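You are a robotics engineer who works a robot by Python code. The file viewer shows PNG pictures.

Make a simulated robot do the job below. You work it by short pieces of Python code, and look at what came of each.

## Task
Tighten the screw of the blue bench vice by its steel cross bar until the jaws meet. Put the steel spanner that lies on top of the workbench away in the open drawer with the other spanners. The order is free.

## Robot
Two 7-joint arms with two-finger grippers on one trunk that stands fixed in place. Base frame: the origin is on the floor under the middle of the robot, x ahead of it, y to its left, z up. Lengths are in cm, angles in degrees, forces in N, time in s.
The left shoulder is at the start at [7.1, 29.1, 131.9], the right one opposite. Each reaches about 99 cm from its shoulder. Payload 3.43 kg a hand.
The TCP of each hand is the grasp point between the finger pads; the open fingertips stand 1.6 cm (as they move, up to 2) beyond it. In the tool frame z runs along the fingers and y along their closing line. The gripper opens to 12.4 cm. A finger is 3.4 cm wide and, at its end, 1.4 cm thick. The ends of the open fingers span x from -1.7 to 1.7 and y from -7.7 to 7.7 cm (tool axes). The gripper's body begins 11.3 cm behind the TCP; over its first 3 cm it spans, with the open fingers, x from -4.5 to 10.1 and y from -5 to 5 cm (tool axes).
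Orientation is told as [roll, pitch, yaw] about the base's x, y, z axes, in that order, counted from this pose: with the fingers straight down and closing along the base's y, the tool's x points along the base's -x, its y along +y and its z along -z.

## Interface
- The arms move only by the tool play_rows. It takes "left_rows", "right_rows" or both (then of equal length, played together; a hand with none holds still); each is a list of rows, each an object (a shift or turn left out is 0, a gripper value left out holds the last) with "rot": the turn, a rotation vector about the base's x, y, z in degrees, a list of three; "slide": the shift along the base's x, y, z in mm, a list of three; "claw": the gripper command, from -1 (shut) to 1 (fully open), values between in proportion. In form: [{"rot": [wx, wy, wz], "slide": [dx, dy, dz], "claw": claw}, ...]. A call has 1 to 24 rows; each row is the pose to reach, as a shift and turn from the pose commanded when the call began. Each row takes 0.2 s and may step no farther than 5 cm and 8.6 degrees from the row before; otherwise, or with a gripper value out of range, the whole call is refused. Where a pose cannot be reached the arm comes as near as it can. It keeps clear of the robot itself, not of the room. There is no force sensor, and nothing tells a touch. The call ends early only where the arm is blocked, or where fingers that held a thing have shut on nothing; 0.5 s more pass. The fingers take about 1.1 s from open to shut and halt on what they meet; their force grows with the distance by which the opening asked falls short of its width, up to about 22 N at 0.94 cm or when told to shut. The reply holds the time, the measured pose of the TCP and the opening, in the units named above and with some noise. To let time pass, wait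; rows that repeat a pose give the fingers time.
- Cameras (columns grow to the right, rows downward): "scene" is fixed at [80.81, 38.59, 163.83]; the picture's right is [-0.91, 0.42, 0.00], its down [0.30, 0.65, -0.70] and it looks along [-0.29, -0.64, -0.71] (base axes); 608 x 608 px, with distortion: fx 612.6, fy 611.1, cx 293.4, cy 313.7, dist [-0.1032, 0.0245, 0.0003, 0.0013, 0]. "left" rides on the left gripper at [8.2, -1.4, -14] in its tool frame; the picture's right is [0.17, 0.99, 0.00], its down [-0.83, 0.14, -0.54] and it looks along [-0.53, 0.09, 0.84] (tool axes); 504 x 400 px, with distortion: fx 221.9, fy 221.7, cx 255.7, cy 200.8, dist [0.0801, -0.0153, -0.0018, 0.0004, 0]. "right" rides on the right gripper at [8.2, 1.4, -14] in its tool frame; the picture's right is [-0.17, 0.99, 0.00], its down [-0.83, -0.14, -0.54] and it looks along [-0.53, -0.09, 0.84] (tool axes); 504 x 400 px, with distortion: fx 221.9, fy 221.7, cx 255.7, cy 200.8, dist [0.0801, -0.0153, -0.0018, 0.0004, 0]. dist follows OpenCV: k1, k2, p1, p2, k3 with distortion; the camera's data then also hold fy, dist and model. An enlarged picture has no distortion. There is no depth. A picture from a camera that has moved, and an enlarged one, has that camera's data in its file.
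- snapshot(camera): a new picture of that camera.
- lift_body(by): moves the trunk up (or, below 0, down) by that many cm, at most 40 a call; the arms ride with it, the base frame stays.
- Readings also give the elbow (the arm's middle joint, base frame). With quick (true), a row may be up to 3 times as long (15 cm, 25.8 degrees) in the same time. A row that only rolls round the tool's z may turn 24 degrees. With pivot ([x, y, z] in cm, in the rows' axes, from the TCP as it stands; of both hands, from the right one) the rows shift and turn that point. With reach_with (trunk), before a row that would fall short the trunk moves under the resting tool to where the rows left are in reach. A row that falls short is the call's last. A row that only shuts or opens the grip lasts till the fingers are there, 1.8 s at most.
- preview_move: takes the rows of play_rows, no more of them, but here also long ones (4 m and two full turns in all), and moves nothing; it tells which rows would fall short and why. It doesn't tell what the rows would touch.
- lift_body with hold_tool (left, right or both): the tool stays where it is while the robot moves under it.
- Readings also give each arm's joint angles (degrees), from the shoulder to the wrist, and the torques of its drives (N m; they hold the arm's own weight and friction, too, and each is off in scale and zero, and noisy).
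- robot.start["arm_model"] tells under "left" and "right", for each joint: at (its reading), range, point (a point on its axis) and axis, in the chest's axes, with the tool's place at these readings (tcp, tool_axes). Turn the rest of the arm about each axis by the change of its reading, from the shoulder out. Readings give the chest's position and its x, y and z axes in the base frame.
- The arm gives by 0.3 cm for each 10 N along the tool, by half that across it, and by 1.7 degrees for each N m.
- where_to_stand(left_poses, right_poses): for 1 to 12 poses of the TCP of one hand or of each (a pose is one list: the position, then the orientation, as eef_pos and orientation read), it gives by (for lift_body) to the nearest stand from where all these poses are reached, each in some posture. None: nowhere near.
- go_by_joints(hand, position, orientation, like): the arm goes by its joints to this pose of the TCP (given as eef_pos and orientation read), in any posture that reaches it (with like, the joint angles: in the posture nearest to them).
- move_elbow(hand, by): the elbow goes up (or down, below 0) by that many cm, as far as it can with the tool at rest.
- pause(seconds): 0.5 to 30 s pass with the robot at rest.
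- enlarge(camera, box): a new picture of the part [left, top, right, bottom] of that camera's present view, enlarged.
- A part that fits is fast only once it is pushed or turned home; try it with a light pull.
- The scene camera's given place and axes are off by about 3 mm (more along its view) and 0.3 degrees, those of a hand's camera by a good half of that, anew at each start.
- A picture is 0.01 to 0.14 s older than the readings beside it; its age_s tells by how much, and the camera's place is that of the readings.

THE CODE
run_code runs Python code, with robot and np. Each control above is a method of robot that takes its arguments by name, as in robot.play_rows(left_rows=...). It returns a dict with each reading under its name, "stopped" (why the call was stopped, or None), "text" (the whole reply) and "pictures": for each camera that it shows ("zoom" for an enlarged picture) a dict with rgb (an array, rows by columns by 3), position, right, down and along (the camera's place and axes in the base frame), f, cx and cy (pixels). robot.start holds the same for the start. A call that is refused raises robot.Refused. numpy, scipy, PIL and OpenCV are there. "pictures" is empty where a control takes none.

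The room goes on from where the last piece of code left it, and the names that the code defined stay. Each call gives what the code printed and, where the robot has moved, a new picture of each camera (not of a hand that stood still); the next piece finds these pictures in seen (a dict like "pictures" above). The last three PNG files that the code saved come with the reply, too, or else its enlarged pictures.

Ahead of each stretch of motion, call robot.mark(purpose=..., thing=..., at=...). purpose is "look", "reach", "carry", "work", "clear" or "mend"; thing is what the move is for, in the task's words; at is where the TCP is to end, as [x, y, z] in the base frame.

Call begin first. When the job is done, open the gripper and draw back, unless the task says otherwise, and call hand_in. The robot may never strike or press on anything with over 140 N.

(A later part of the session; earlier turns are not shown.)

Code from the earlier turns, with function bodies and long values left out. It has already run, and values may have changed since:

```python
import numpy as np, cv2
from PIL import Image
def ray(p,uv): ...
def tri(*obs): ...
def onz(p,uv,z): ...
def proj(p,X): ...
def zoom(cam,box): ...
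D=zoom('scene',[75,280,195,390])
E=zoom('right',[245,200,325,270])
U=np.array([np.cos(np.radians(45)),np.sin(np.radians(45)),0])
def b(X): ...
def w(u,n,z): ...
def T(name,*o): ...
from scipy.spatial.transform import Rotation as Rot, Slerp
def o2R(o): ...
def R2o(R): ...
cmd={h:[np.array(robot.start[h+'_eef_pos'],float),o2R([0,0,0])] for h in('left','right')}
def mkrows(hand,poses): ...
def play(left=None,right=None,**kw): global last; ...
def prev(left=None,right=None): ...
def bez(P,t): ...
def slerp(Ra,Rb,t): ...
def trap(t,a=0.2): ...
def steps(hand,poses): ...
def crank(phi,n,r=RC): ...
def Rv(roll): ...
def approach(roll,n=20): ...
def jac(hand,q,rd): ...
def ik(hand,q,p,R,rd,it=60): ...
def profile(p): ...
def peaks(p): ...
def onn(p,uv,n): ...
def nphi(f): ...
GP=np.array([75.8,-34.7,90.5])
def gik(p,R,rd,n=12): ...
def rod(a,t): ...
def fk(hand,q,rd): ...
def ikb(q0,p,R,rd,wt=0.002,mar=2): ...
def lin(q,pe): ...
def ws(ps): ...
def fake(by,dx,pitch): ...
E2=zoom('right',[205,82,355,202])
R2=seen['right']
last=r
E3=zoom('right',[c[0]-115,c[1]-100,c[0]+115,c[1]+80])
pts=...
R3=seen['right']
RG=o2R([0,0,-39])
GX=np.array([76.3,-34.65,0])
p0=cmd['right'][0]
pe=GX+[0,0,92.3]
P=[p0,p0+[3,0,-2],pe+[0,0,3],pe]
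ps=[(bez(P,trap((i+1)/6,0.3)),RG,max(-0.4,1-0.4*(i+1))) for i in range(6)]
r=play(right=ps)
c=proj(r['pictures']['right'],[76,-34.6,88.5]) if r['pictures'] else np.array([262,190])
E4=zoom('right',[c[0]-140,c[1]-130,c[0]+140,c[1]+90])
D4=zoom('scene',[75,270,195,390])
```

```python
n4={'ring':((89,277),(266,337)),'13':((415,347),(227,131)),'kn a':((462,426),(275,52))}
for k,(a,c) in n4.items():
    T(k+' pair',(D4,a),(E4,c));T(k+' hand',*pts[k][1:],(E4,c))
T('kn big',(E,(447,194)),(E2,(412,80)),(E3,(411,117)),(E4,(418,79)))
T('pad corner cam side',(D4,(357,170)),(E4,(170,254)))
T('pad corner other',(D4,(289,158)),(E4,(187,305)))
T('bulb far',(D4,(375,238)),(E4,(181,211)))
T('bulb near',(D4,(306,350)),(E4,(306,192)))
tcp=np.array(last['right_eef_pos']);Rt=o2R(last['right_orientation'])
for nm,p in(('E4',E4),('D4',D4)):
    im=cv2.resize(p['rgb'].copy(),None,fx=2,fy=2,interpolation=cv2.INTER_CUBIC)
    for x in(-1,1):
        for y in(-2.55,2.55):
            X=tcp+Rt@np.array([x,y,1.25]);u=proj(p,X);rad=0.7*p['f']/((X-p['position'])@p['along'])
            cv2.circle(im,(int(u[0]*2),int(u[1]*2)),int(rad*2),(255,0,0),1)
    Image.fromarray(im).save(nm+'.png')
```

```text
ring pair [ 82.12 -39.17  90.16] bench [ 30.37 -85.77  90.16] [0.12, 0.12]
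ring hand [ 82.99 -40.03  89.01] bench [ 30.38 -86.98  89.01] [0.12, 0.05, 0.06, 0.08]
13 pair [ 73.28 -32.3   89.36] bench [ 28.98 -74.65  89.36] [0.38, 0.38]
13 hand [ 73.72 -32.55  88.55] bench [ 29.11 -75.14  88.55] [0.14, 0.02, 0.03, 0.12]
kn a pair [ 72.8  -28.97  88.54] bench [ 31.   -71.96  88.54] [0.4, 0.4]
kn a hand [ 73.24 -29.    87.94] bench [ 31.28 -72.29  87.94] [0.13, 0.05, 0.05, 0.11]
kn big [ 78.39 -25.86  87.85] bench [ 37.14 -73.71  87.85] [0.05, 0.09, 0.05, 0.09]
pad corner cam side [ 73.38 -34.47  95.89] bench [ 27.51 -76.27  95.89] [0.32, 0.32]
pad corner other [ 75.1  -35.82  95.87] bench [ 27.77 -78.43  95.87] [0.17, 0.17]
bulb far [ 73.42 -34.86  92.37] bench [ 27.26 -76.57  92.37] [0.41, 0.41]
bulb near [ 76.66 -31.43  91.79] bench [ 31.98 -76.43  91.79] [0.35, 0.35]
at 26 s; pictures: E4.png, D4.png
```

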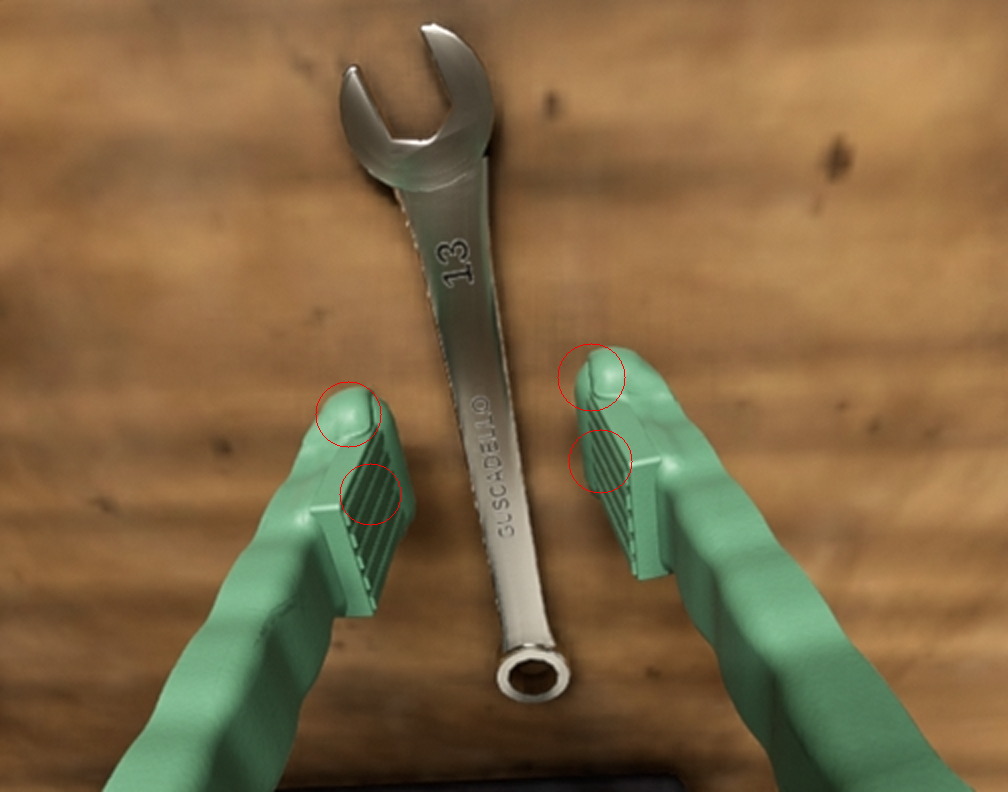

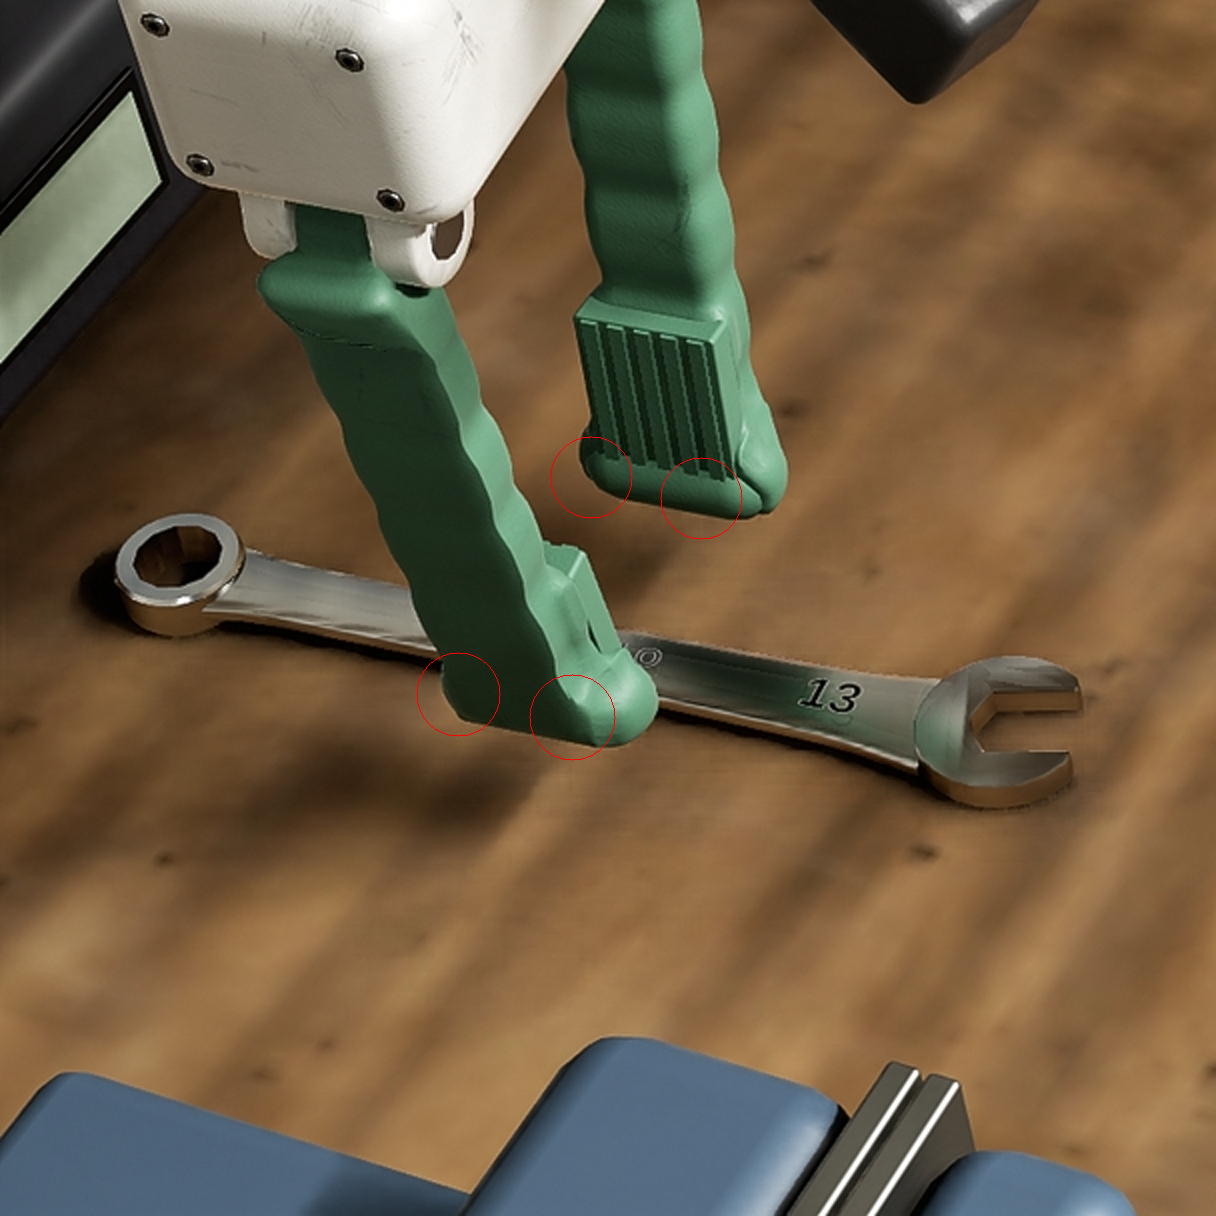

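```python
p0=cmd['right'][0]
ps=[(p0+[0,0,-d],RG,-0.55) for d in(0.9,1.7,2.1)]
r=play(right=ps)
E5=zoom('right',[182,110,342,240])
D5=zoom('scene',[85,290,185,390])
```

```text
right err [-0.14 -0.05 -0.21]
time_s: 26.5
left_eef_pos: [66.42, 12.58, 89.02]
left_orientation: [-89.9, -45.1, 45.0]
left_width: 0.0
left_joint angles: [55.4, 42.6, -51.1, 103.2, 3.7, 2.9, 89.0]
left_joint torques: [13.49, 10.02, 8.36, 4.05, 1.4, 0.89, 0.45]
left_elbow: [22.71, 53.24, 94.16]
right_eef_pos: [76.16, -34.7, 89.99]
right_orientation: [0.0, -0.3, -39.1]
right_width: 2.76
right_joint angles: [132.5, 12.0, -132.0, 35.3, -73.0, 37.6, 154.6]
right_joint torques: [38.81, -0.4, 3.86, -4.08, 0.15, -0.05, 0.07]
right_elbow: [46.97, -34.89, 124.97]
right joints allow a turn about the tool's z of: [30.0, -340.0]
trunk travel left (down, up): [-36.3, 22.8]
chest position: [7.48, 0.07, 121.97]
chest axes: [[0.8409, 0.0, -0.5413], [0.0, 1.0, 0.0], [0.5413, 0.0, 0.8409]]
at 27 s; pictures: scene, right, 078_zoom.png, 079_zoom.png
```

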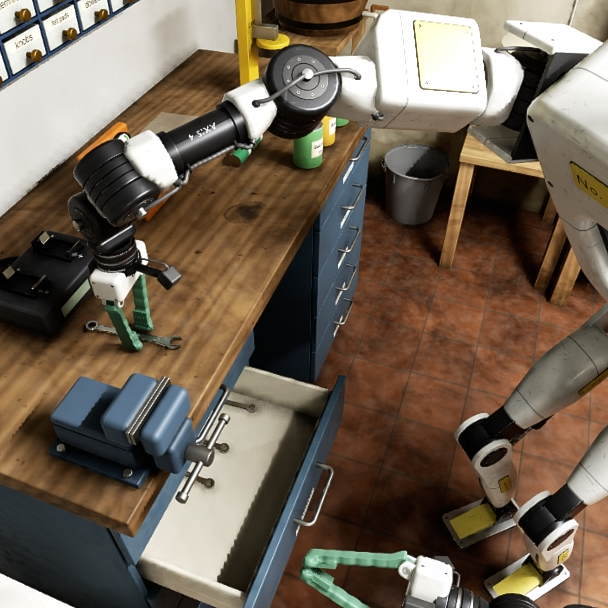

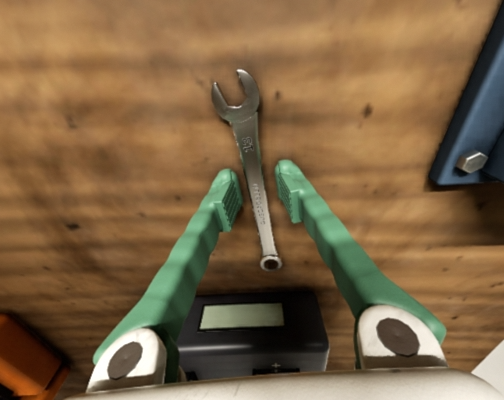

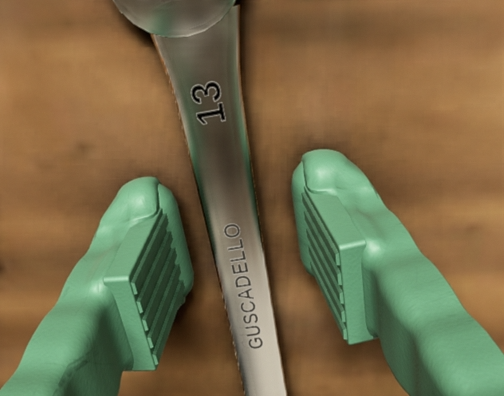

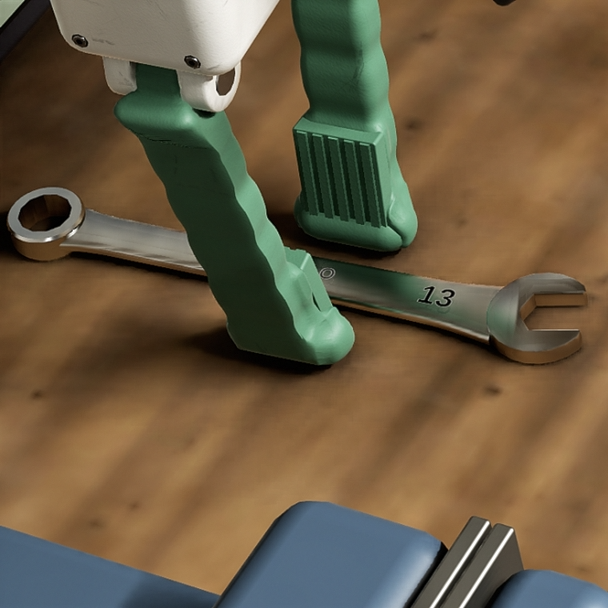

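```python
p0=cmd['right'][0]
ps=[(p0+[0.05,0.05,-0.35],RG,-0.55),(p0+[0.05,0.05,-0.35],RG,-1)]
r=play(right=ps)
E5=zoom('right',[182,110,342,240])
D5=zoom('scene',[85,290,185,390])
```

```text
right err [ 0.1   0.04 -0.07]
time_s: 27.4
left_eef_pos: [66.4, 12.59, 89.02]
left_orientation: [-89.9, -45.1, 45.0]
left_width: 0.0
left_joint angles: [55.4, 42.6, -51.1, 103.2, 3.7, 2.9, 89.0]
left_joint torques: [12.71, 8.98, 7.88, 4.27, 1.54, 0.94, 0.52]
left_elbow: [22.71, 53.24, 94.16]
right_eef_pos: [76.45, -34.56, 89.78]
right_orientation: [0.1, -0.3, -39.1]
right_width: 1.28
right_joint angles: [132.0, 11.3, -132.7, 34.0, -72.7, 38.5, 154.4]
right_joint torques: [35.79, -0.93, 2.72, -4.52, -0.04, 0.09, -0.02]
right_elbow: [46.95, -34.36, 124.82]
right joints allow a turn about the tool's z of: [30.0, -340.0]
trunk travel left (down, up): [-36.3, 22.8]
chest position: [7.46, 0.08, 121.97]
chest axes: [[0.841, 0.0, -0.5411], [0.0, 1.0, -0.0001], [0.5411, 0.0001, 0.841]]
at 27 s; pictures: scene, right, 082_zoom.png, 083_zoom.png
```

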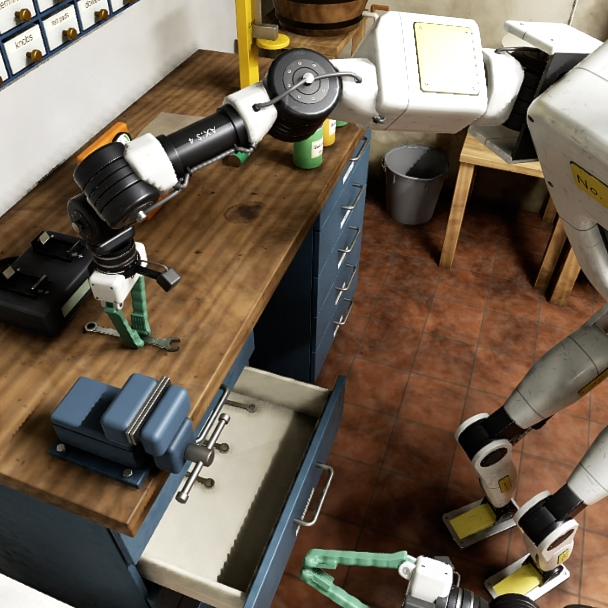

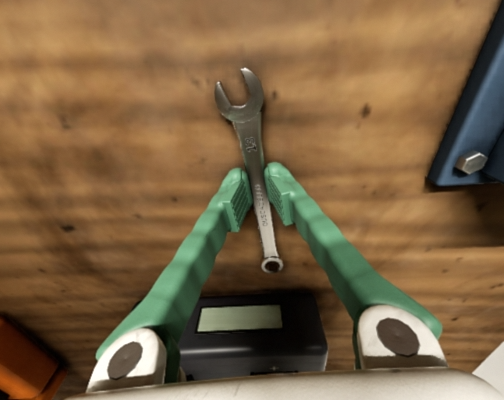

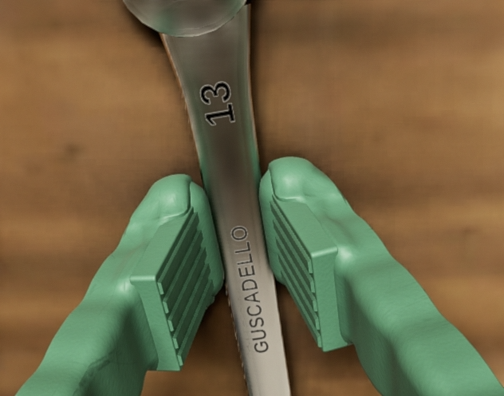

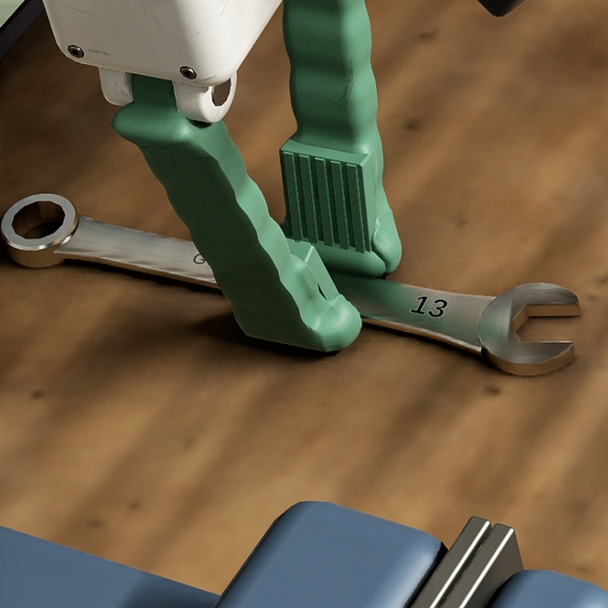

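```python
p0=cmd['right'][0]
PD=w(27,-58.2,56.9)
robot.mark(purpose='carry',thing='steel spanner',at=[float(x) for x in PD])
ps=[(p0+d,RG,None) for d in([0,0,0.4],[0,0,1.4],[-.2,.15,2.8],[-.5,.4,4.0])]
r=play(right=ps)
E6=zoom('right',[162,50,362,290])
D6=zoom('scene',[75,270,195,390])
RD=Rot.from_rotvec(-U*np.radians(10)).as_matrix()@o2R([0,0,45])
p0=cmd['right'][0];PM=w(27,-55.5,80)
P=[p0,p0+w(-1,10,3),w(27,-54.5,99),w(27,-54.5,94),PM]
n=18
carry=[(bez(P,trap((i+1)/n)),slerp(RG,RD,trap((i+1)/13,0.15)),None) for i in range(n)]
print(steps('right',carry))
q=last['right_joint angles']
for p,R,c in carry+[(w(27,-57,68),RD,None),(PD,RD,None)]:
    q,e=ikb(q,p,R,last,mar=0.5);ax=fk('right',q,last)[2]
    print(b(p),'ends',b(p+R@[8,0,2]),b(p+R@[-10,0,2]),q.round(),round(e,1),'el',b(ax[3][0]),'w5',b(ax[4][0]))
prev(right=carry+[(w(27,-57,68),RD,None),(PD,RD,None)])
```

```text
right err [ 0.11  0.07 -0.12]
time_s: 28.7
left_eef_pos: [66.4, 12.59, 89.0]
left_orientation: [-89.9, -45.1, 45.0]
left_width: 0.0
left_joint angles: [55.3, 42.6, -51.1, 103.0, 3.8, 3.1, 89.0]
left_joint torques: [13.24, 9.34, 8.09, 4.33, 1.61, 0.79, 0.39]
left_elbow: [22.71, 53.24, 94.16]
right_eef_pos: [75.96, -34.13, 93.73]
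right_orientation: [0.0, -0.3, -39.1]
right_width: 1.08
right_joint angles: [136.4, 12.2, -132.3, 38.0, -75.3, 38.7, 155.0]
right_joint torques: [37.51, -0.95, 3.74, -4.78, 0.0, 0.08, 0.04]
right_elbow: [46.46, -35.08, 127.81]
right joints allow a turn about the tool's z of: [20.0, -340.0]
trunk travel left (down, up): [-36.3, 22.8]
chest position: [7.49, -0.04, 122.18]
chest axes: [[0.8414, 0.0, -0.5403], [0.0, 1.0, 0.0], [0.5403, 0.0, 0.8414]]
[(0.4, 2.0), (1.2, 5.9), (2.1, 7.6), (2.9, 7.6), (2.9, 7.6), (2.7, 7.6), (2.5, 7.6), (2.2, 7.6), (2.0, 7.6), (1.8, 7.6), (1.7, 7.6), (1.8, 5.9), (2.1, 2.0), (2.6, 0.0), (2.9, 0.0), (2.4, 0.0), (1.5, 0.0), (0.5, 0.0)]
[ 29.41 -77.43  93.97] ends [ 28.3  -69.51  91.94] [ 30.79 -87.34  91.99] [ 137.   13. -131.   40.  -75.   38.  154.] 0.0 el [  7.8  -58.   128.47] w5 [ 30.99 -72.66 124.81]
[ 29.29 -76.25  94.3 ] ends [ 27.37 -68.51  92.22] [ 31.65 -85.99  92.41] [ 139.   15. -130.   47.  -74.   34.  153.] 0.0 el [  6.58 -58.51 129.73] w5 [ 30.68 -71.4  125.35]
[ 29.09 -74.24  94.84] ends [ 26.13 -66.85  92.68] [ 32.69 -83.61  93.04] [ 142.   17. -128.   56.  -74.   31.  151.] 0.0 el [  5.06 -58.99 131.33] w5 [ 30.23 -69.25 126.08]
[ 28.8  -71.46  95.48] ends [ 24.88 -64.56  93.27] [ 33.59 -80.3   93.74] [ 144.   19. -126.   66.  -73.   27.  151.] 0.0 el [  3.58 -59.3  132.92] w5 [ 29.66 -66.35 126.89]
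[ 28.5 -68.6  96. ] ends [ 23.68 -62.31  93.76] [ 34.4  -76.75  94.31] [ 146.   20. -125.   75.  -73.   25.  150.] 0.0 el [  2.56 -59.34 134.22] w5 [ 29.12 -63.3  127.51]
[ 28.22 -65.9   96.32] ends [ 22.58 -60.32  94.06] [ 35.12 -73.22  94.66] [ 148.   21. -124.   82.  -72.   23.  148.] 0.0 el [  1.95 -59.22 135.24] w5 [ 28.61 -60.36 127.89]
[ 27.95 -63.42  96.41] ends [ 21.6  -58.67  94.15] [ 35.74 -69.79  94.75] [ 149.   21. -124.   88.  -72.   21.  146.] 0.0 el [  1.68 -59.   136.03] w5 [ 28.13 -57.63 128.  ]
[ 27.72 -61.22  96.21] ends [ 20.77 -57.38  93.98] [ 36.26 -66.53  94.54] [ 150.   21. -123.   93.  -71.   19.  143.] 0.0 el [  1.66 -58.74 136.58] w5 [ 27.67 -55.18 127.83]
[ 27.52 -59.35  95.7 ] ends [ 20.1  -56.49  93.51] [ 36.67 -63.51  93.98] [ 151.   20. -123.   97.  -70.   17.  140.] 0.0 el [  1.85 -58.5  136.88] w5 [ 27.25 -53.08 127.33]
[ 27.35 -57.83  94.84] ends [ 19.6  -56.    92.71] [ 36.95 -60.77  93.06] [ 151.   20. -123.  100.  -69.   15.  137.] 0.0 el [  2.19 -58.3  136.93] w5 [ 26.87 -51.36 126.5 ]
[ 27.22 -56.67  93.6 ] ends [ 19.27 -55.9   91.54] [ 37.1  -58.34  91.74] [ 150.   19. -124.  103.  -67.   13.  132.] 0.0 el [  2.66 -58.17 136.68] w5 [ 26.55 -50.05 125.29]
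[ 27.12 -55.86  91.96] ends [ 19.12 -55.93  89.96] [ 37.11 -56.54  90.01] [ 149.   18. -124.  105.  -66.   10.  129.] 0.0 el [  3.24 -58.17 136.03] w5 [ 26.35 -49.22 123.69]
[ 27.06 -55.38  89.87] ends [ 19.06 -55.72  87.9 ] [ 37.06 -55.72  87.9 ] [ 147.   18. -125.  105.  -64.    8.  128.] 0.0 el [  3.93 -58.33 134.85] w5 [ 26.37 -48.91 121.68]
[ 27.02 -55.19  87.32] ends [ 19.02 -55.54  85.35] [ 37.02 -55.54  85.35] [ 144.   17. -126.  105.  -63.    5.  129.] 0.0 el [  4.67 -58.57 133.21] w5 [ 26.55 -48.99 119.22]
[ 27.   -55.23  84.46] ends [ 19.   -55.58  82.49] [ 37.   -55.58  82.49] [ 141.   17. -128.  103.  -61.    3.  128.] 0.0 el [  5.42 -58.79 131.27] w5 [ 26.76 -49.3  116.43]
[ 27.   -55.36  82.08] ends [ 19.   -55.7   80.11] [ 37.   -55.7   80.11] [ 139.   16. -129.  102.  -60.    1.  128.] 0.0 el [  5.98 -58.93 129.62] w5 [ 26.93 -49.63 114.1 ]
[ 27.   -55.46  80.54] ends [ 19.   -55.81  78.57] [ 37.   -55.81  78.57] [ 137.   16. -129.  101.  -59.   -0.  127.] 0.0 el [  6.33 -58.98 128.53] w5 [ 27.02 -49.86 112.58]
[ 27.  -55.5  80. ] ends [ 19.   -55.85  78.03] [ 37.   -55.85  78.03] [ 137.   16. -130.  100.  -59.   -1.  127.] 0.0 el [  6.44 -59.   128.15] w5 [ 27.05 -49.94 112.05]
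[ 27. -57.  68.] ends [ 19.   -57.35  66.03] [ 37.   -57.35  66.03] [ 123.   13. -135.   87.  -50.   -6.  120.] 0.0 el [  8.46 -58.35 119.29] w5 [ 27.41 -52.06 100.11]
[ 27.  -58.2  56.9] ends [ 19.   -58.55  54.93] [ 37.   -58.55  54.93] [ 110.    8. -139.   68.  -42.   -5.  114.] 0.0 el [  9.77 -55.44 110.35] w5 [ 27.25 -53.15  89.01]
every row is in reach
at 29 s; pictures: scene, right, 086_zoom.png, 087_zoom.png
```

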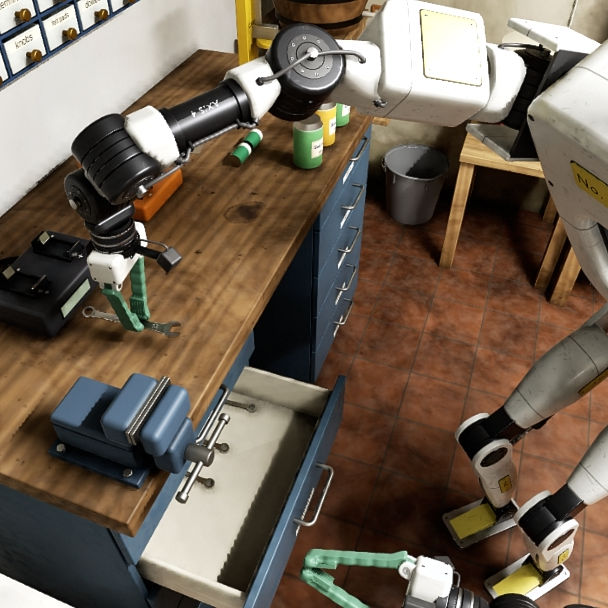

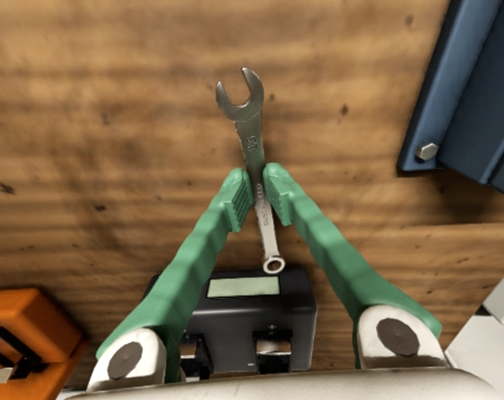

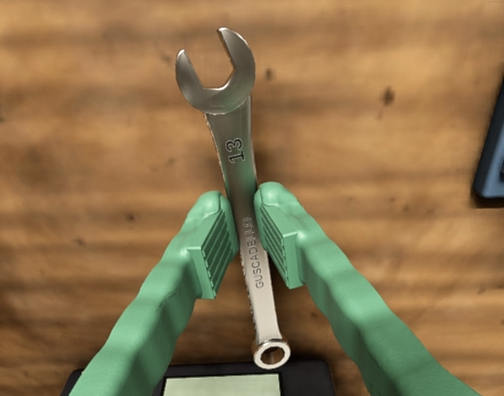

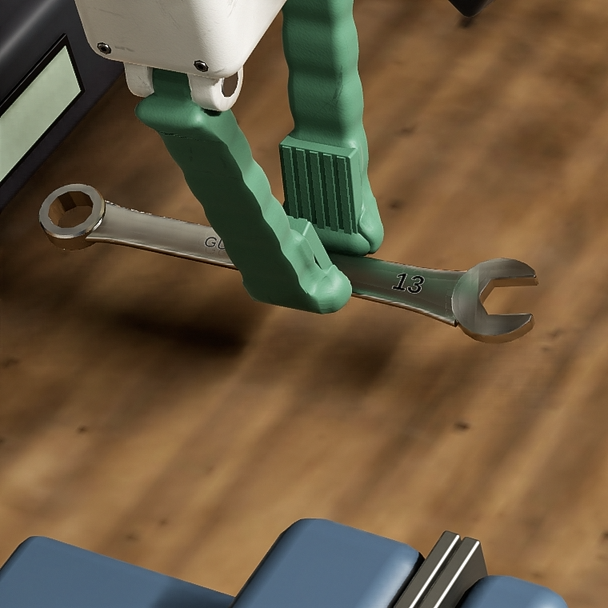

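```python
import time
for i in range(3):
    s=robot.snapshot(camera='right');print({k:v for k,v in s.items() if k in('time_s','right_width','text')});time.sleep(0.7)
E7=zoom('right',[162,50,362,290])
D7=zoom('scene',[75,270,195,390])
```

```text
{'text': 'taken'}
{'text': 'taken'}
{'text': 'taken'}
at 29 s; pictures: 093_zoom.png, 094_zoom.png
```

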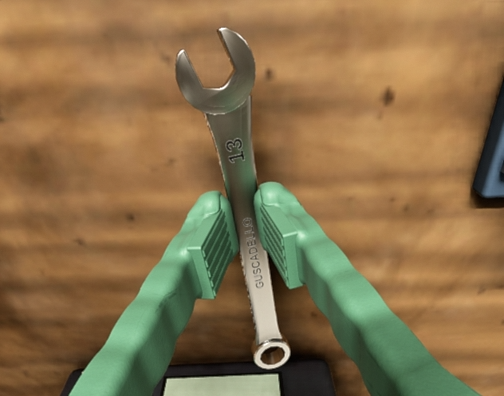

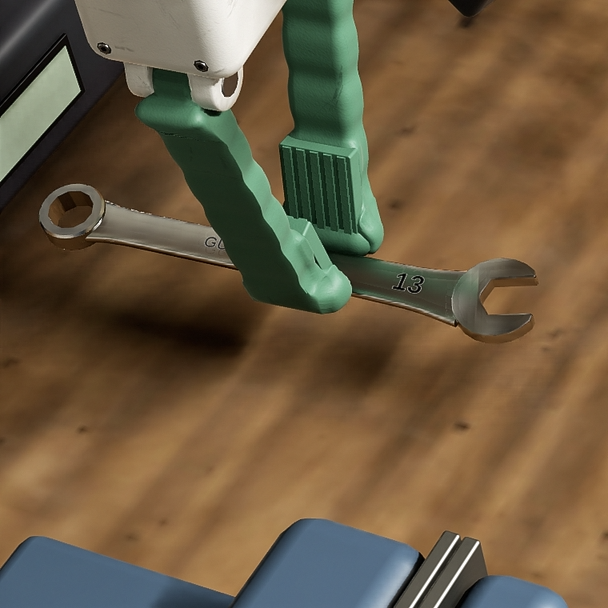

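```python
r=robot.pause(seconds=0.5);print(r['time_s'],r['right_width'])
if r['right_width']>1.0:
    PD=w(26,-58.2,56.9);PM=w(26,-56.6,70)
    p0=cmd['right'][0]
    P=[p0,p0+w(-1.5,11,3),w(26,-54,100),w(26,-54,97),PM]
    n=22
    carry=[(bez(P,trap((i+1)/n,0.25)),slerp(RG,RD,trap((i+1)/14,0.15)),None) for i in range(n)]
    print([b(c[0]).round(1).tolist() for c in carry])
    for p,R,c in carry:
        for x in(-10,0,8):
            e=b(p+R@[x,0,2]);assert e[2]>91 or e[1]>-59,e
    robot.mark(purpose='carry',thing='steel spanner',at=[float(x) for x in PD])
    r=play(right=carry)
```

```text
29.2 0.0
at 29 s; pictures: scene, right
```

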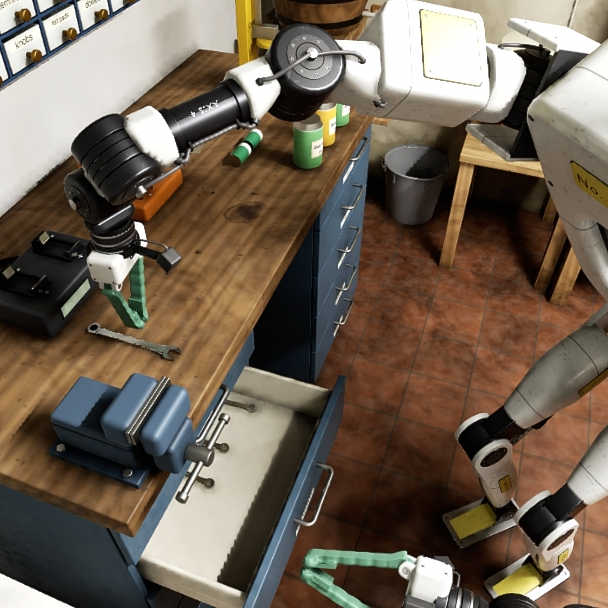

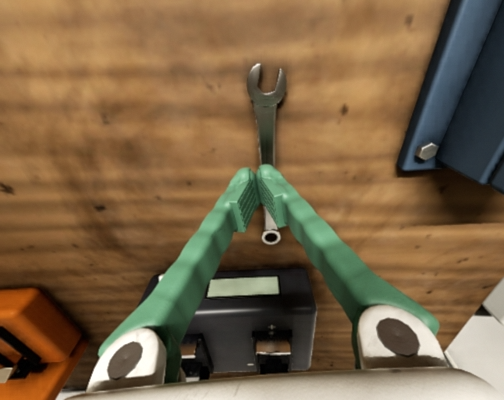

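```python
last=r;print(r['text'])
E8=zoom('right',[162,50,362,260])
D8=zoom('scene',[75,280,195,390])
L8=zoom('left',[222,150,292,205])
```

```text
time_s: 29.2
left_eef_pos: [66.41, 12.58, 89.02]
left_orientation: [-89.9, -45.1, 45.0]
left_width: 0.0
left_joint angles: [55.3, 42.6, -51.1, 103.0, 3.8, 3.0, 89.0]
left_joint torques: [12.75, 9.47, 8.22, 4.38, 1.51, 0.88, 0.39]
left_elbow: [22.71, 53.24, 94.16]
right_eef_pos: [75.97, -34.13, 93.75]
right_orientation: [0.0, -0.3, -39.1]
right_width: 0.0
right_joint angles: [136.4, 12.2, -132.3, 37.9, -75.3, 38.8, 154.9]
right_joint torques: [37.94, -0.46, 4.48, -4.28, 0.08, -0.1, 0.06]
right_elbow: [46.46, -35.08, 127.81]
trunk travel left (down, up): [-36.3, 22.8]
chest position: [7.5, -0.04, 122.18]
chest axes: [[0.8414, 0.0, -0.5404], [0.0, 1.0, 0.0], [0.5404, 0.0, 0.8414]]
at 29 s; pictures: 097_zoom.png, 098_zoom.png, 099_zoom.png
```

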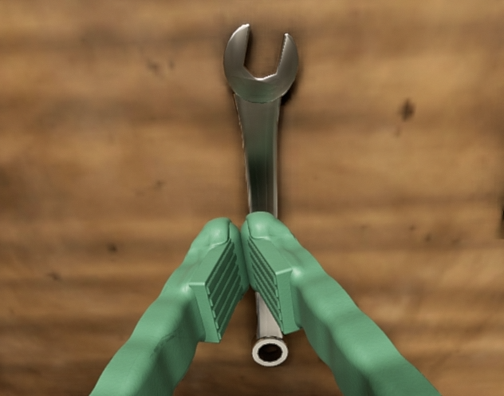

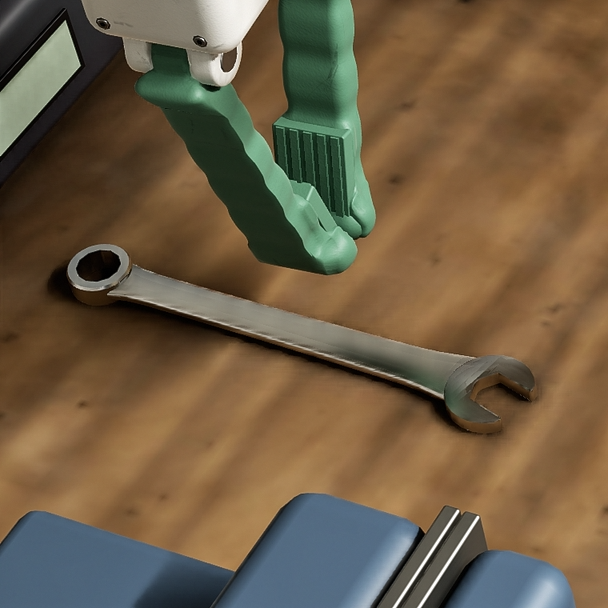

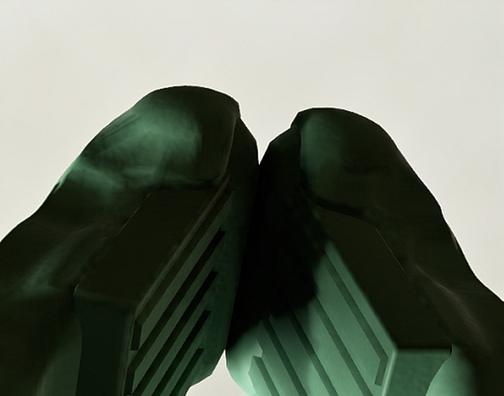

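```python
rg2=onz(E8,(270,352),88.95);nk=onz(E8,(257.5,110),88.5);tp=(onz(E8,(247,25),88.5)+onz(E8,(287,34),88.5))/2
dv=rg2-nk;dv[2]=0;dv/=np.linalg.norm(dv);yaw=np.degrees(np.arctan2(dv[1],dv[0]))
print(rg2,nk,tp,yaw,(rg2-tp)@dv+1,'mid',onz(E8,(263,205),88.5), 'w',np.linalg.norm(onz(E8,(248,205),88.5)-onz(E8,(278,205),88.5)))
G2=rg2-dv*7.2;G2[2]=0;print(G2)
RG2=o2R([0,0.3,yaw]);p0=cmd['right'][0]
pe=G2+[0,0,89.5]
P=[p0,G2+[0,0,93.6],G2+[0,0,92],pe]
ts=[0.12,0.35,0.58,0.78,0.92,1.0]
ps=[(bez(P,t),slerp(RG,RG2,min(1,t*1.7)),-0.5) for t in ts]
robot.mark(purpose='mend',thing='steel spanner',at=[float(x) for x in pe])
r=play(right=ps)
E5=zoom('right',[182,110,342,240])
D5=zoom('scene',[85,290,185,390])
```

```text
[ 82.85 -39.37  88.95] [ 73.34 -30.1   88.5 ] [ 71.62 -27.69  88.5 ] -44.24867287318047 17.18894125792153 mid [ 76.45 -33.08  88.5 ] w 1.4336100304623973
[ 77.69 -34.34   0.  ]
right err [-0.02  0.01  0.42]
time_s: 30.7
left_eef_pos: [66.28, 12.59, 89.13]
left_orientation: [-90.0, -45.1, 45.2]
left_width: 0.0
left_joint angles: [55.3, 42.5, -51.1, 103.0, 3.8, 3.0, 89.0]
left_joint torques: [12.56, 8.66, 7.96, 4.73, 1.62, 0.82, 0.36]
left_elbow: [22.71, 53.24, 94.16]
right_eef_pos: [77.67, -34.33, 89.92]
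right_orientation: [0.0, 0.1, -44.2]
right_width: 3.08
right_joint angles: [128.9, 4.8, -146.4, 22.7, -68.8, 53.3, 159.5]
right_joint torques: [32.84, -0.73, 1.43, -4.31, 0.35, -0.14, 0.08]
right_elbow: [47.72, -30.81, 122.42]
right joints allow a turn about the tool's z of: [10.0, -340.0]
trunk travel left (down, up): [-36.3, 22.8]
chest position: [7.28, 0.09, 122.16]
chest axes: [[0.8422, -0.0002, -0.5391], [0.0, 1.0, -0.0004], [0.5391, 0.0003, 0.8422]]
at 31 s; pictures: scene, right, 101_zoom.png, 102_zoom.png
```

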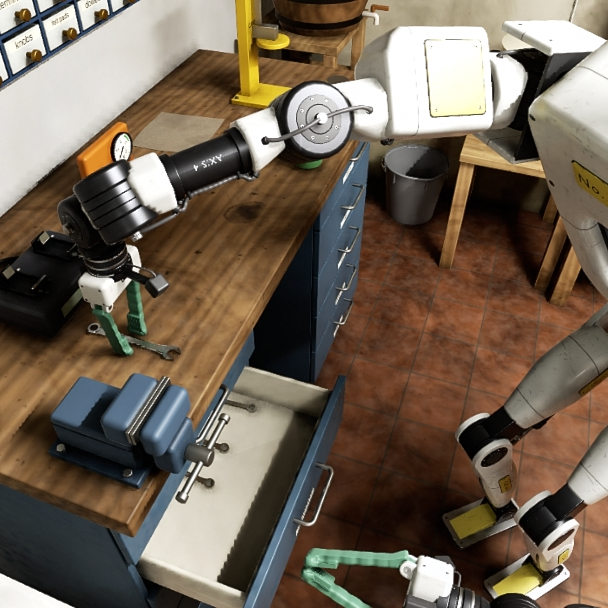

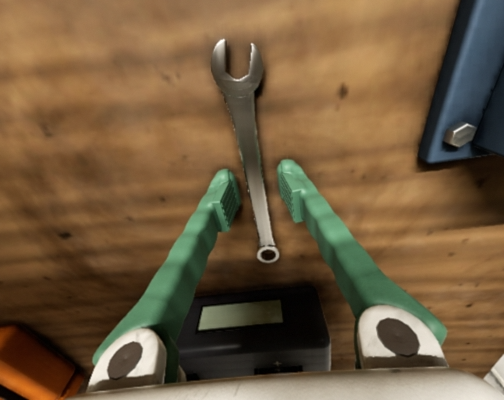

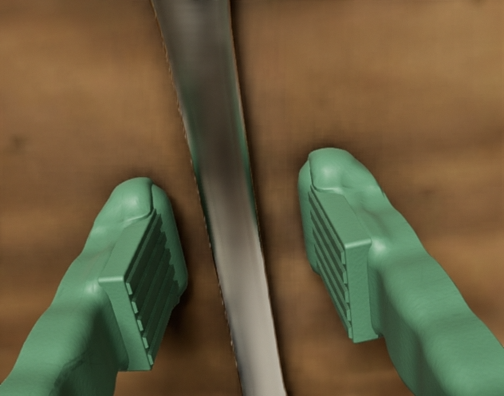

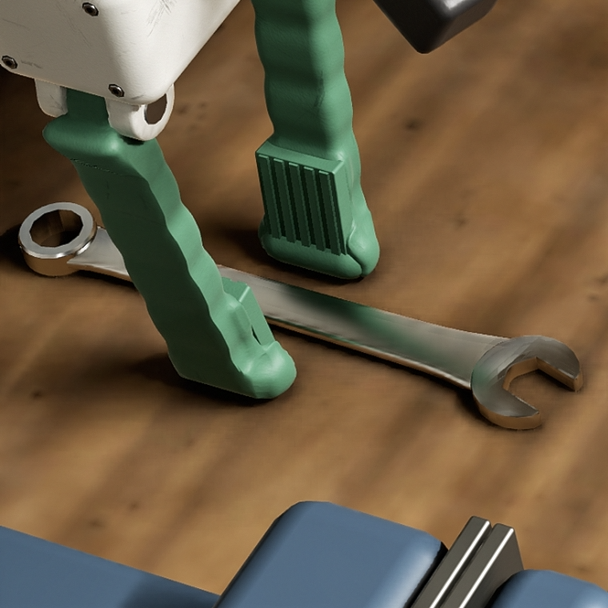

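```python
p0=cmd['right'][0]+[0,0,0.08]-RG2[:,1]*0.1
cl=-1+2*0.92/12.4
r=play(right=[(p0,RG2,cl),(p0,RG2,cl),(p0,RG2,cl)])
Ea=zoom('right',[162,30,362,280]);Da=zoom('scene',[75,270,195,390])
if r['right_width']>1.0:
    r=play(right=[(p0+[0,0,0.5],RG2,None),(p0+[-.1,.1,1.2],RG2,None)])
    Eb=zoom('right',[162,30,362,280]);Db=zoom('scene',[75,270,195,390])
    Image.fromarray(np.hstack([Ea['rgb'],Eb['rgb']])).save('e.png');Image.fromarray(np.hstack([Da['rgb'],Db['rgb']])).save('d.png')
```

```text
right err [-0.02  0.09  0.05]
time_s: 31.9
left_eef_pos: [66.37, 12.66, 89.12]
left_orientation: [-89.9, -45.1, 45.0]
left_width: 0.0
left_joint angles: [55.3, 42.5, -51.1, 103.0, 3.8, 3.0, 89.0]
left_joint torques: [13.73, 9.03, 7.87, 4.21, 1.61, 0.88, 0.32]
left_elbow: [22.71, 53.24, 94.16]
right_eef_pos: [77.6, -34.32, 89.63]
right_orientation: [0.1, 0.0, -44.3]
right_width: 1.24
right_joint angles: [128.9, 5.3, -144.2, 22.8, -70.2, 51.3, 158.2]
right_joint torques: [32.82, -0.33, 0.86, -4.19, 0.02, 0.14, 0.06]
right_elbow: [47.76, -30.68, 122.45]
right joints allow a turn about the tool's z of: [20.0, -340.0]
trunk travel left (down, up): [-36.3, 22.8]
chest position: [7.28, 0.06, 122.15]
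chest axes: [[0.8417, -0.0001, -0.54], [0.0, 1.0, -0.0002], [0.54, 0.0002, 0.8417]]
right err [-0.03 -0.01 -0.12]
time_s: 32.8
left_eef_pos: [66.42, 12.65, 89.11]
left_orientation: [-89.9, -45.1, 45.0]
left_width: 0.0
left_joint angles: [55.3, 42.5, -51.1, 103.0, 3.8, 3.0, 89.0]
left_joint torques: [11.97, 10.07, 8.94, 4.52, 1.58, 0.88, 0.42]
left_elbow: [22.71, 53.24, 94.16]
right_eef_pos: [77.49, -34.32, 90.66]
right_orientation: [0.0, 0.1, -44.3]
right_width: 1.24
right_joint angles: [129.9, 5.3, -143.7, 23.3, -71.5, 51.1, 157.6]
right_joint torques: [39.79, 0.03, 1.58, -5.48, -0.01, -0.04, -0.01]
right_elbow: [47.77, -30.72, 123.25]
right joints allow a turn about the tool's z of: [20.0, -340.0]
trunk travel left (down, up): [-36.3, 22.8]
chest position: [7.47, 0.05, 122.04]
chest axes: [[0.8414, 0.0, -0.5405], [0.0, 1.0, 0.0], [0.5405, 0.0, 0.8414]]
at 33 s; pictures: scene, right, e.png, d.png
```

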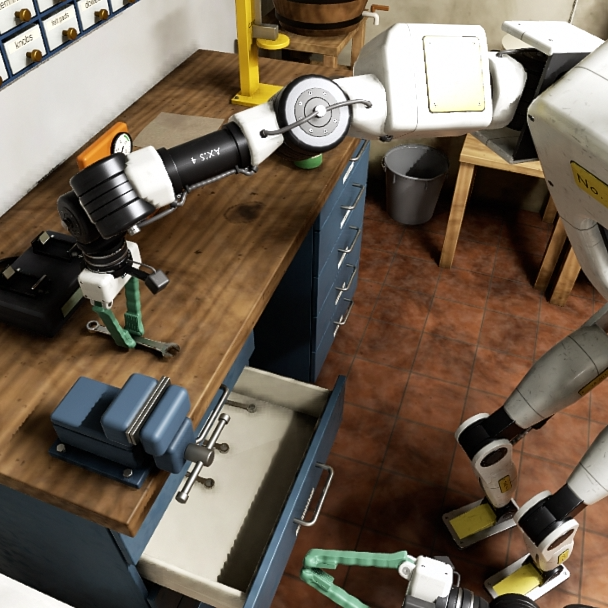

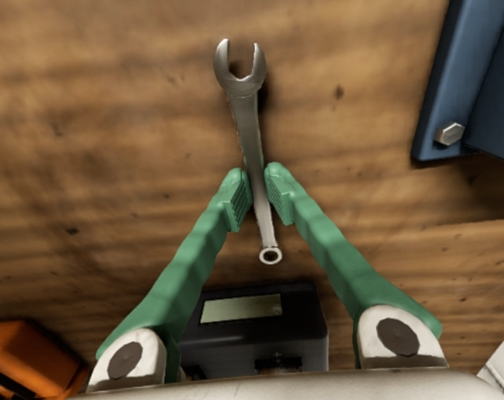

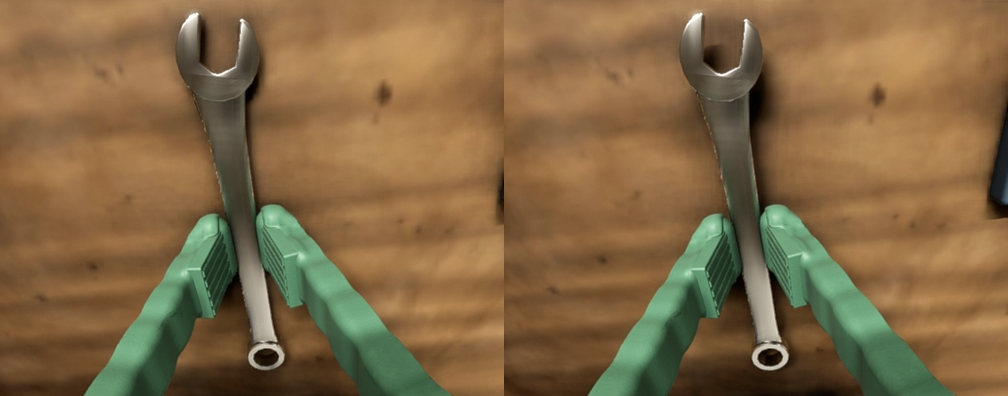

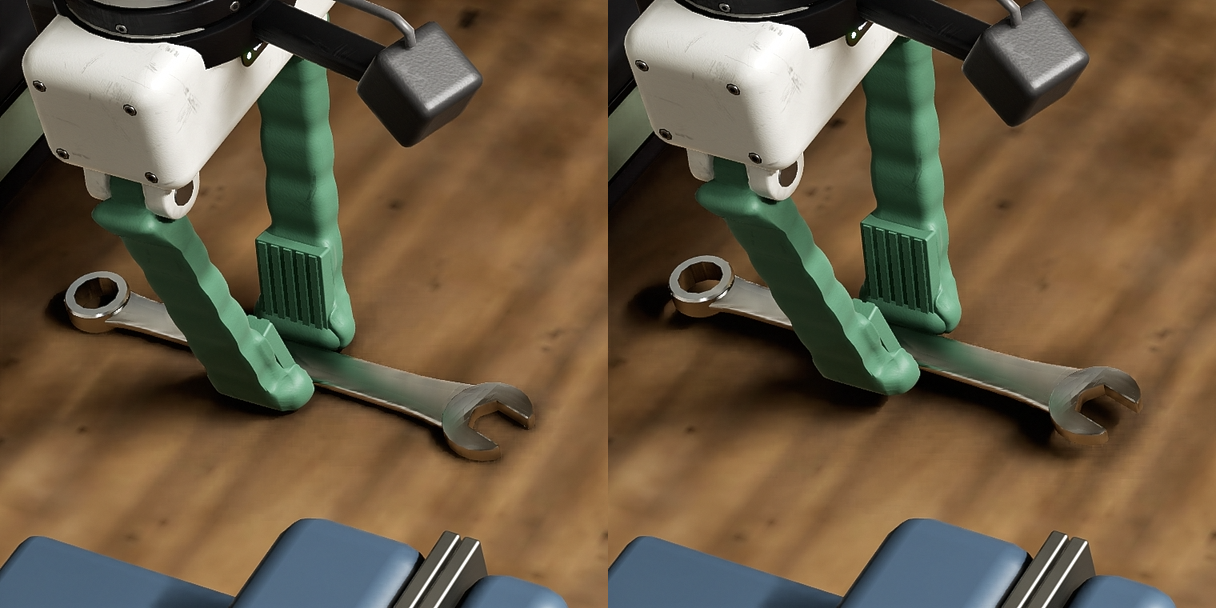

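```python
r=robot.pause(seconds=1.5);last=r;print(r['time_s'],r['right_width'])
Ec=zoom('right',[162,30,362,280]);Dc=zoom('scene',[75,270,195,390])
df=lambda a,c:np.clip(128+2*(a['rgb'].astype(int)-c['rgb'].astype(int)),0,255).astype(np.uint8)
Image.fromarray(np.hstack([Ec['rgb'],df(Ec,Eb)])).save('e.png');Image.fromarray(np.hstack([Dc['rgb'],df(Dc,Db)])).save('d.png')
PD=w(27,-58.2,56.9);PM=w(27,-56.8,68)
p0=cmd['right'][0]
P=[p0,p0+w(-1,4,7),w(27,-58,99),w(27,-53,99),w(27,-55,92),PM]
n=24
carry=[(bez(P,trap((i+1)/n,0.25)),slerp(RG2,RD,trap((i-1)/13,0.15)),None) for i in range(n)]
for (p,R,c),s in zip(carry,steps('right',carry)):print(s,b(p),b(p+R@[9.5,0,2]),b(p+R@[-8.3,0,2]))
_=prev(right=carry)
```

```text
34.3 1.24
(0.2, 0.0) [ 30.53 -78.98  90.94] [ 30.4  -69.47  88.99] [ 30.64 -87.27  88.9 ]
(0.6, 0.0) [ 30.46 -78.67  91.41] [ 30.33 -69.16  89.46] [ 30.56 -86.95  89.37]
(1.0, 2.1) [ 30.32 -78.04  92.14] [ 29.85 -68.54  90.16] [ 30.72 -86.32  90.12]
(1.4, 6.2) [ 30.11 -76.98  93.07] [ 28.6  -67.61  91.01] [ 31.39 -85.19  91.13]
(1.9, 8.1) [ 29.82 -75.38  94.12] [ 26.99 -66.34  91.96] [ 32.22 -83.36  92.26]
(2.5, 8.1) [ 29.45 -73.16  95.18] [ 25.36 -64.65  92.95] [ 32.92 -80.76  93.38]
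(2.8, 8.1) [ 29.05 -70.58  96.08] [ 23.78 -62.76  93.8 ] [ 33.53 -77.64  94.33]
(2.7, 8.1) [ 28.66 -67.97  96.72] [ 22.32 -60.99  94.42] [ 34.07 -74.35  95.  ]
(2.6, 8.1) [ 28.31 -65.45  97.1 ] [ 21.02 -59.46  94.8 ] [ 34.53 -71.03  95.39]
(2.4, 8.1) [ 28.   -63.11  97.2 ] [ 19.92 -58.23  94.92] [ 34.92 -67.79  95.48]
(2.1, 8.1) [ 27.73 -61.03  97.01] [ 19.02 -57.36  94.77] [ 35.23 -64.72  95.25]
(1.9, 8.1) [ 27.51 -59.26  96.49] [ 18.35 -56.88  94.32] [ 35.43 -61.88  94.68]
(1.7, 8.1) [ 27.34 -57.82  95.6 ] [ 17.91 -56.78  93.52] [ 35.53 -59.34  93.72]
(1.7, 6.2) [ 27.21 -56.74  94.3 ] [ 17.71 -56.74  92.3 ] [ 35.5  -57.38  92.36]
(1.9, 2.1) [ 27.12 -56.    92.53] [ 17.62 -56.35  90.56] [ 35.42 -56.35  90.56]
(2.3, 0.0) [ 27.06 -55.58  90.22] [ 17.56 -55.93  88.25] [ 35.36 -55.93  88.25]
(2.9, 0.0) [ 27.03 -55.45  87.31] [ 17.53 -55.8   85.34] [ 35.33 -55.8   85.34]
(3.6, 0.0) [ 27.01 -55.57  83.72] [ 17.51 -55.91  81.75] [ 35.31 -55.91  81.75]
(4.0, 0.0) [ 27.   -55.84  79.76] [ 17.5  -56.19  77.79] [ 35.3  -56.19  77.79]
(3.8, 0.0) [ 27.   -56.15  76.  ] [ 17.5  -56.5   74.03] [ 35.3  -56.5   74.03]
(3.3, 0.0) [ 27.   -56.43  72.71] [ 17.5  -56.77  70.74] [ 35.3  -56.77  70.74]
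(2.6, 0.0) [ 27.   -56.63  70.16] [ 17.5  -56.98  68.19] [ 35.3  -56.98  68.19]
(1.6, 0.0) [ 27.   -56.76  68.55] [ 17.5  -57.11  66.58] [ 35.3  -57.11  66.58]
(0.6, 0.0) [ 27.  -56.8  68. ] [ 17.5  -57.15  66.03] [ 35.3  -57.15  66.03]
every row is in reach
at 34 s; pictures: scene, e.png, d.png
```

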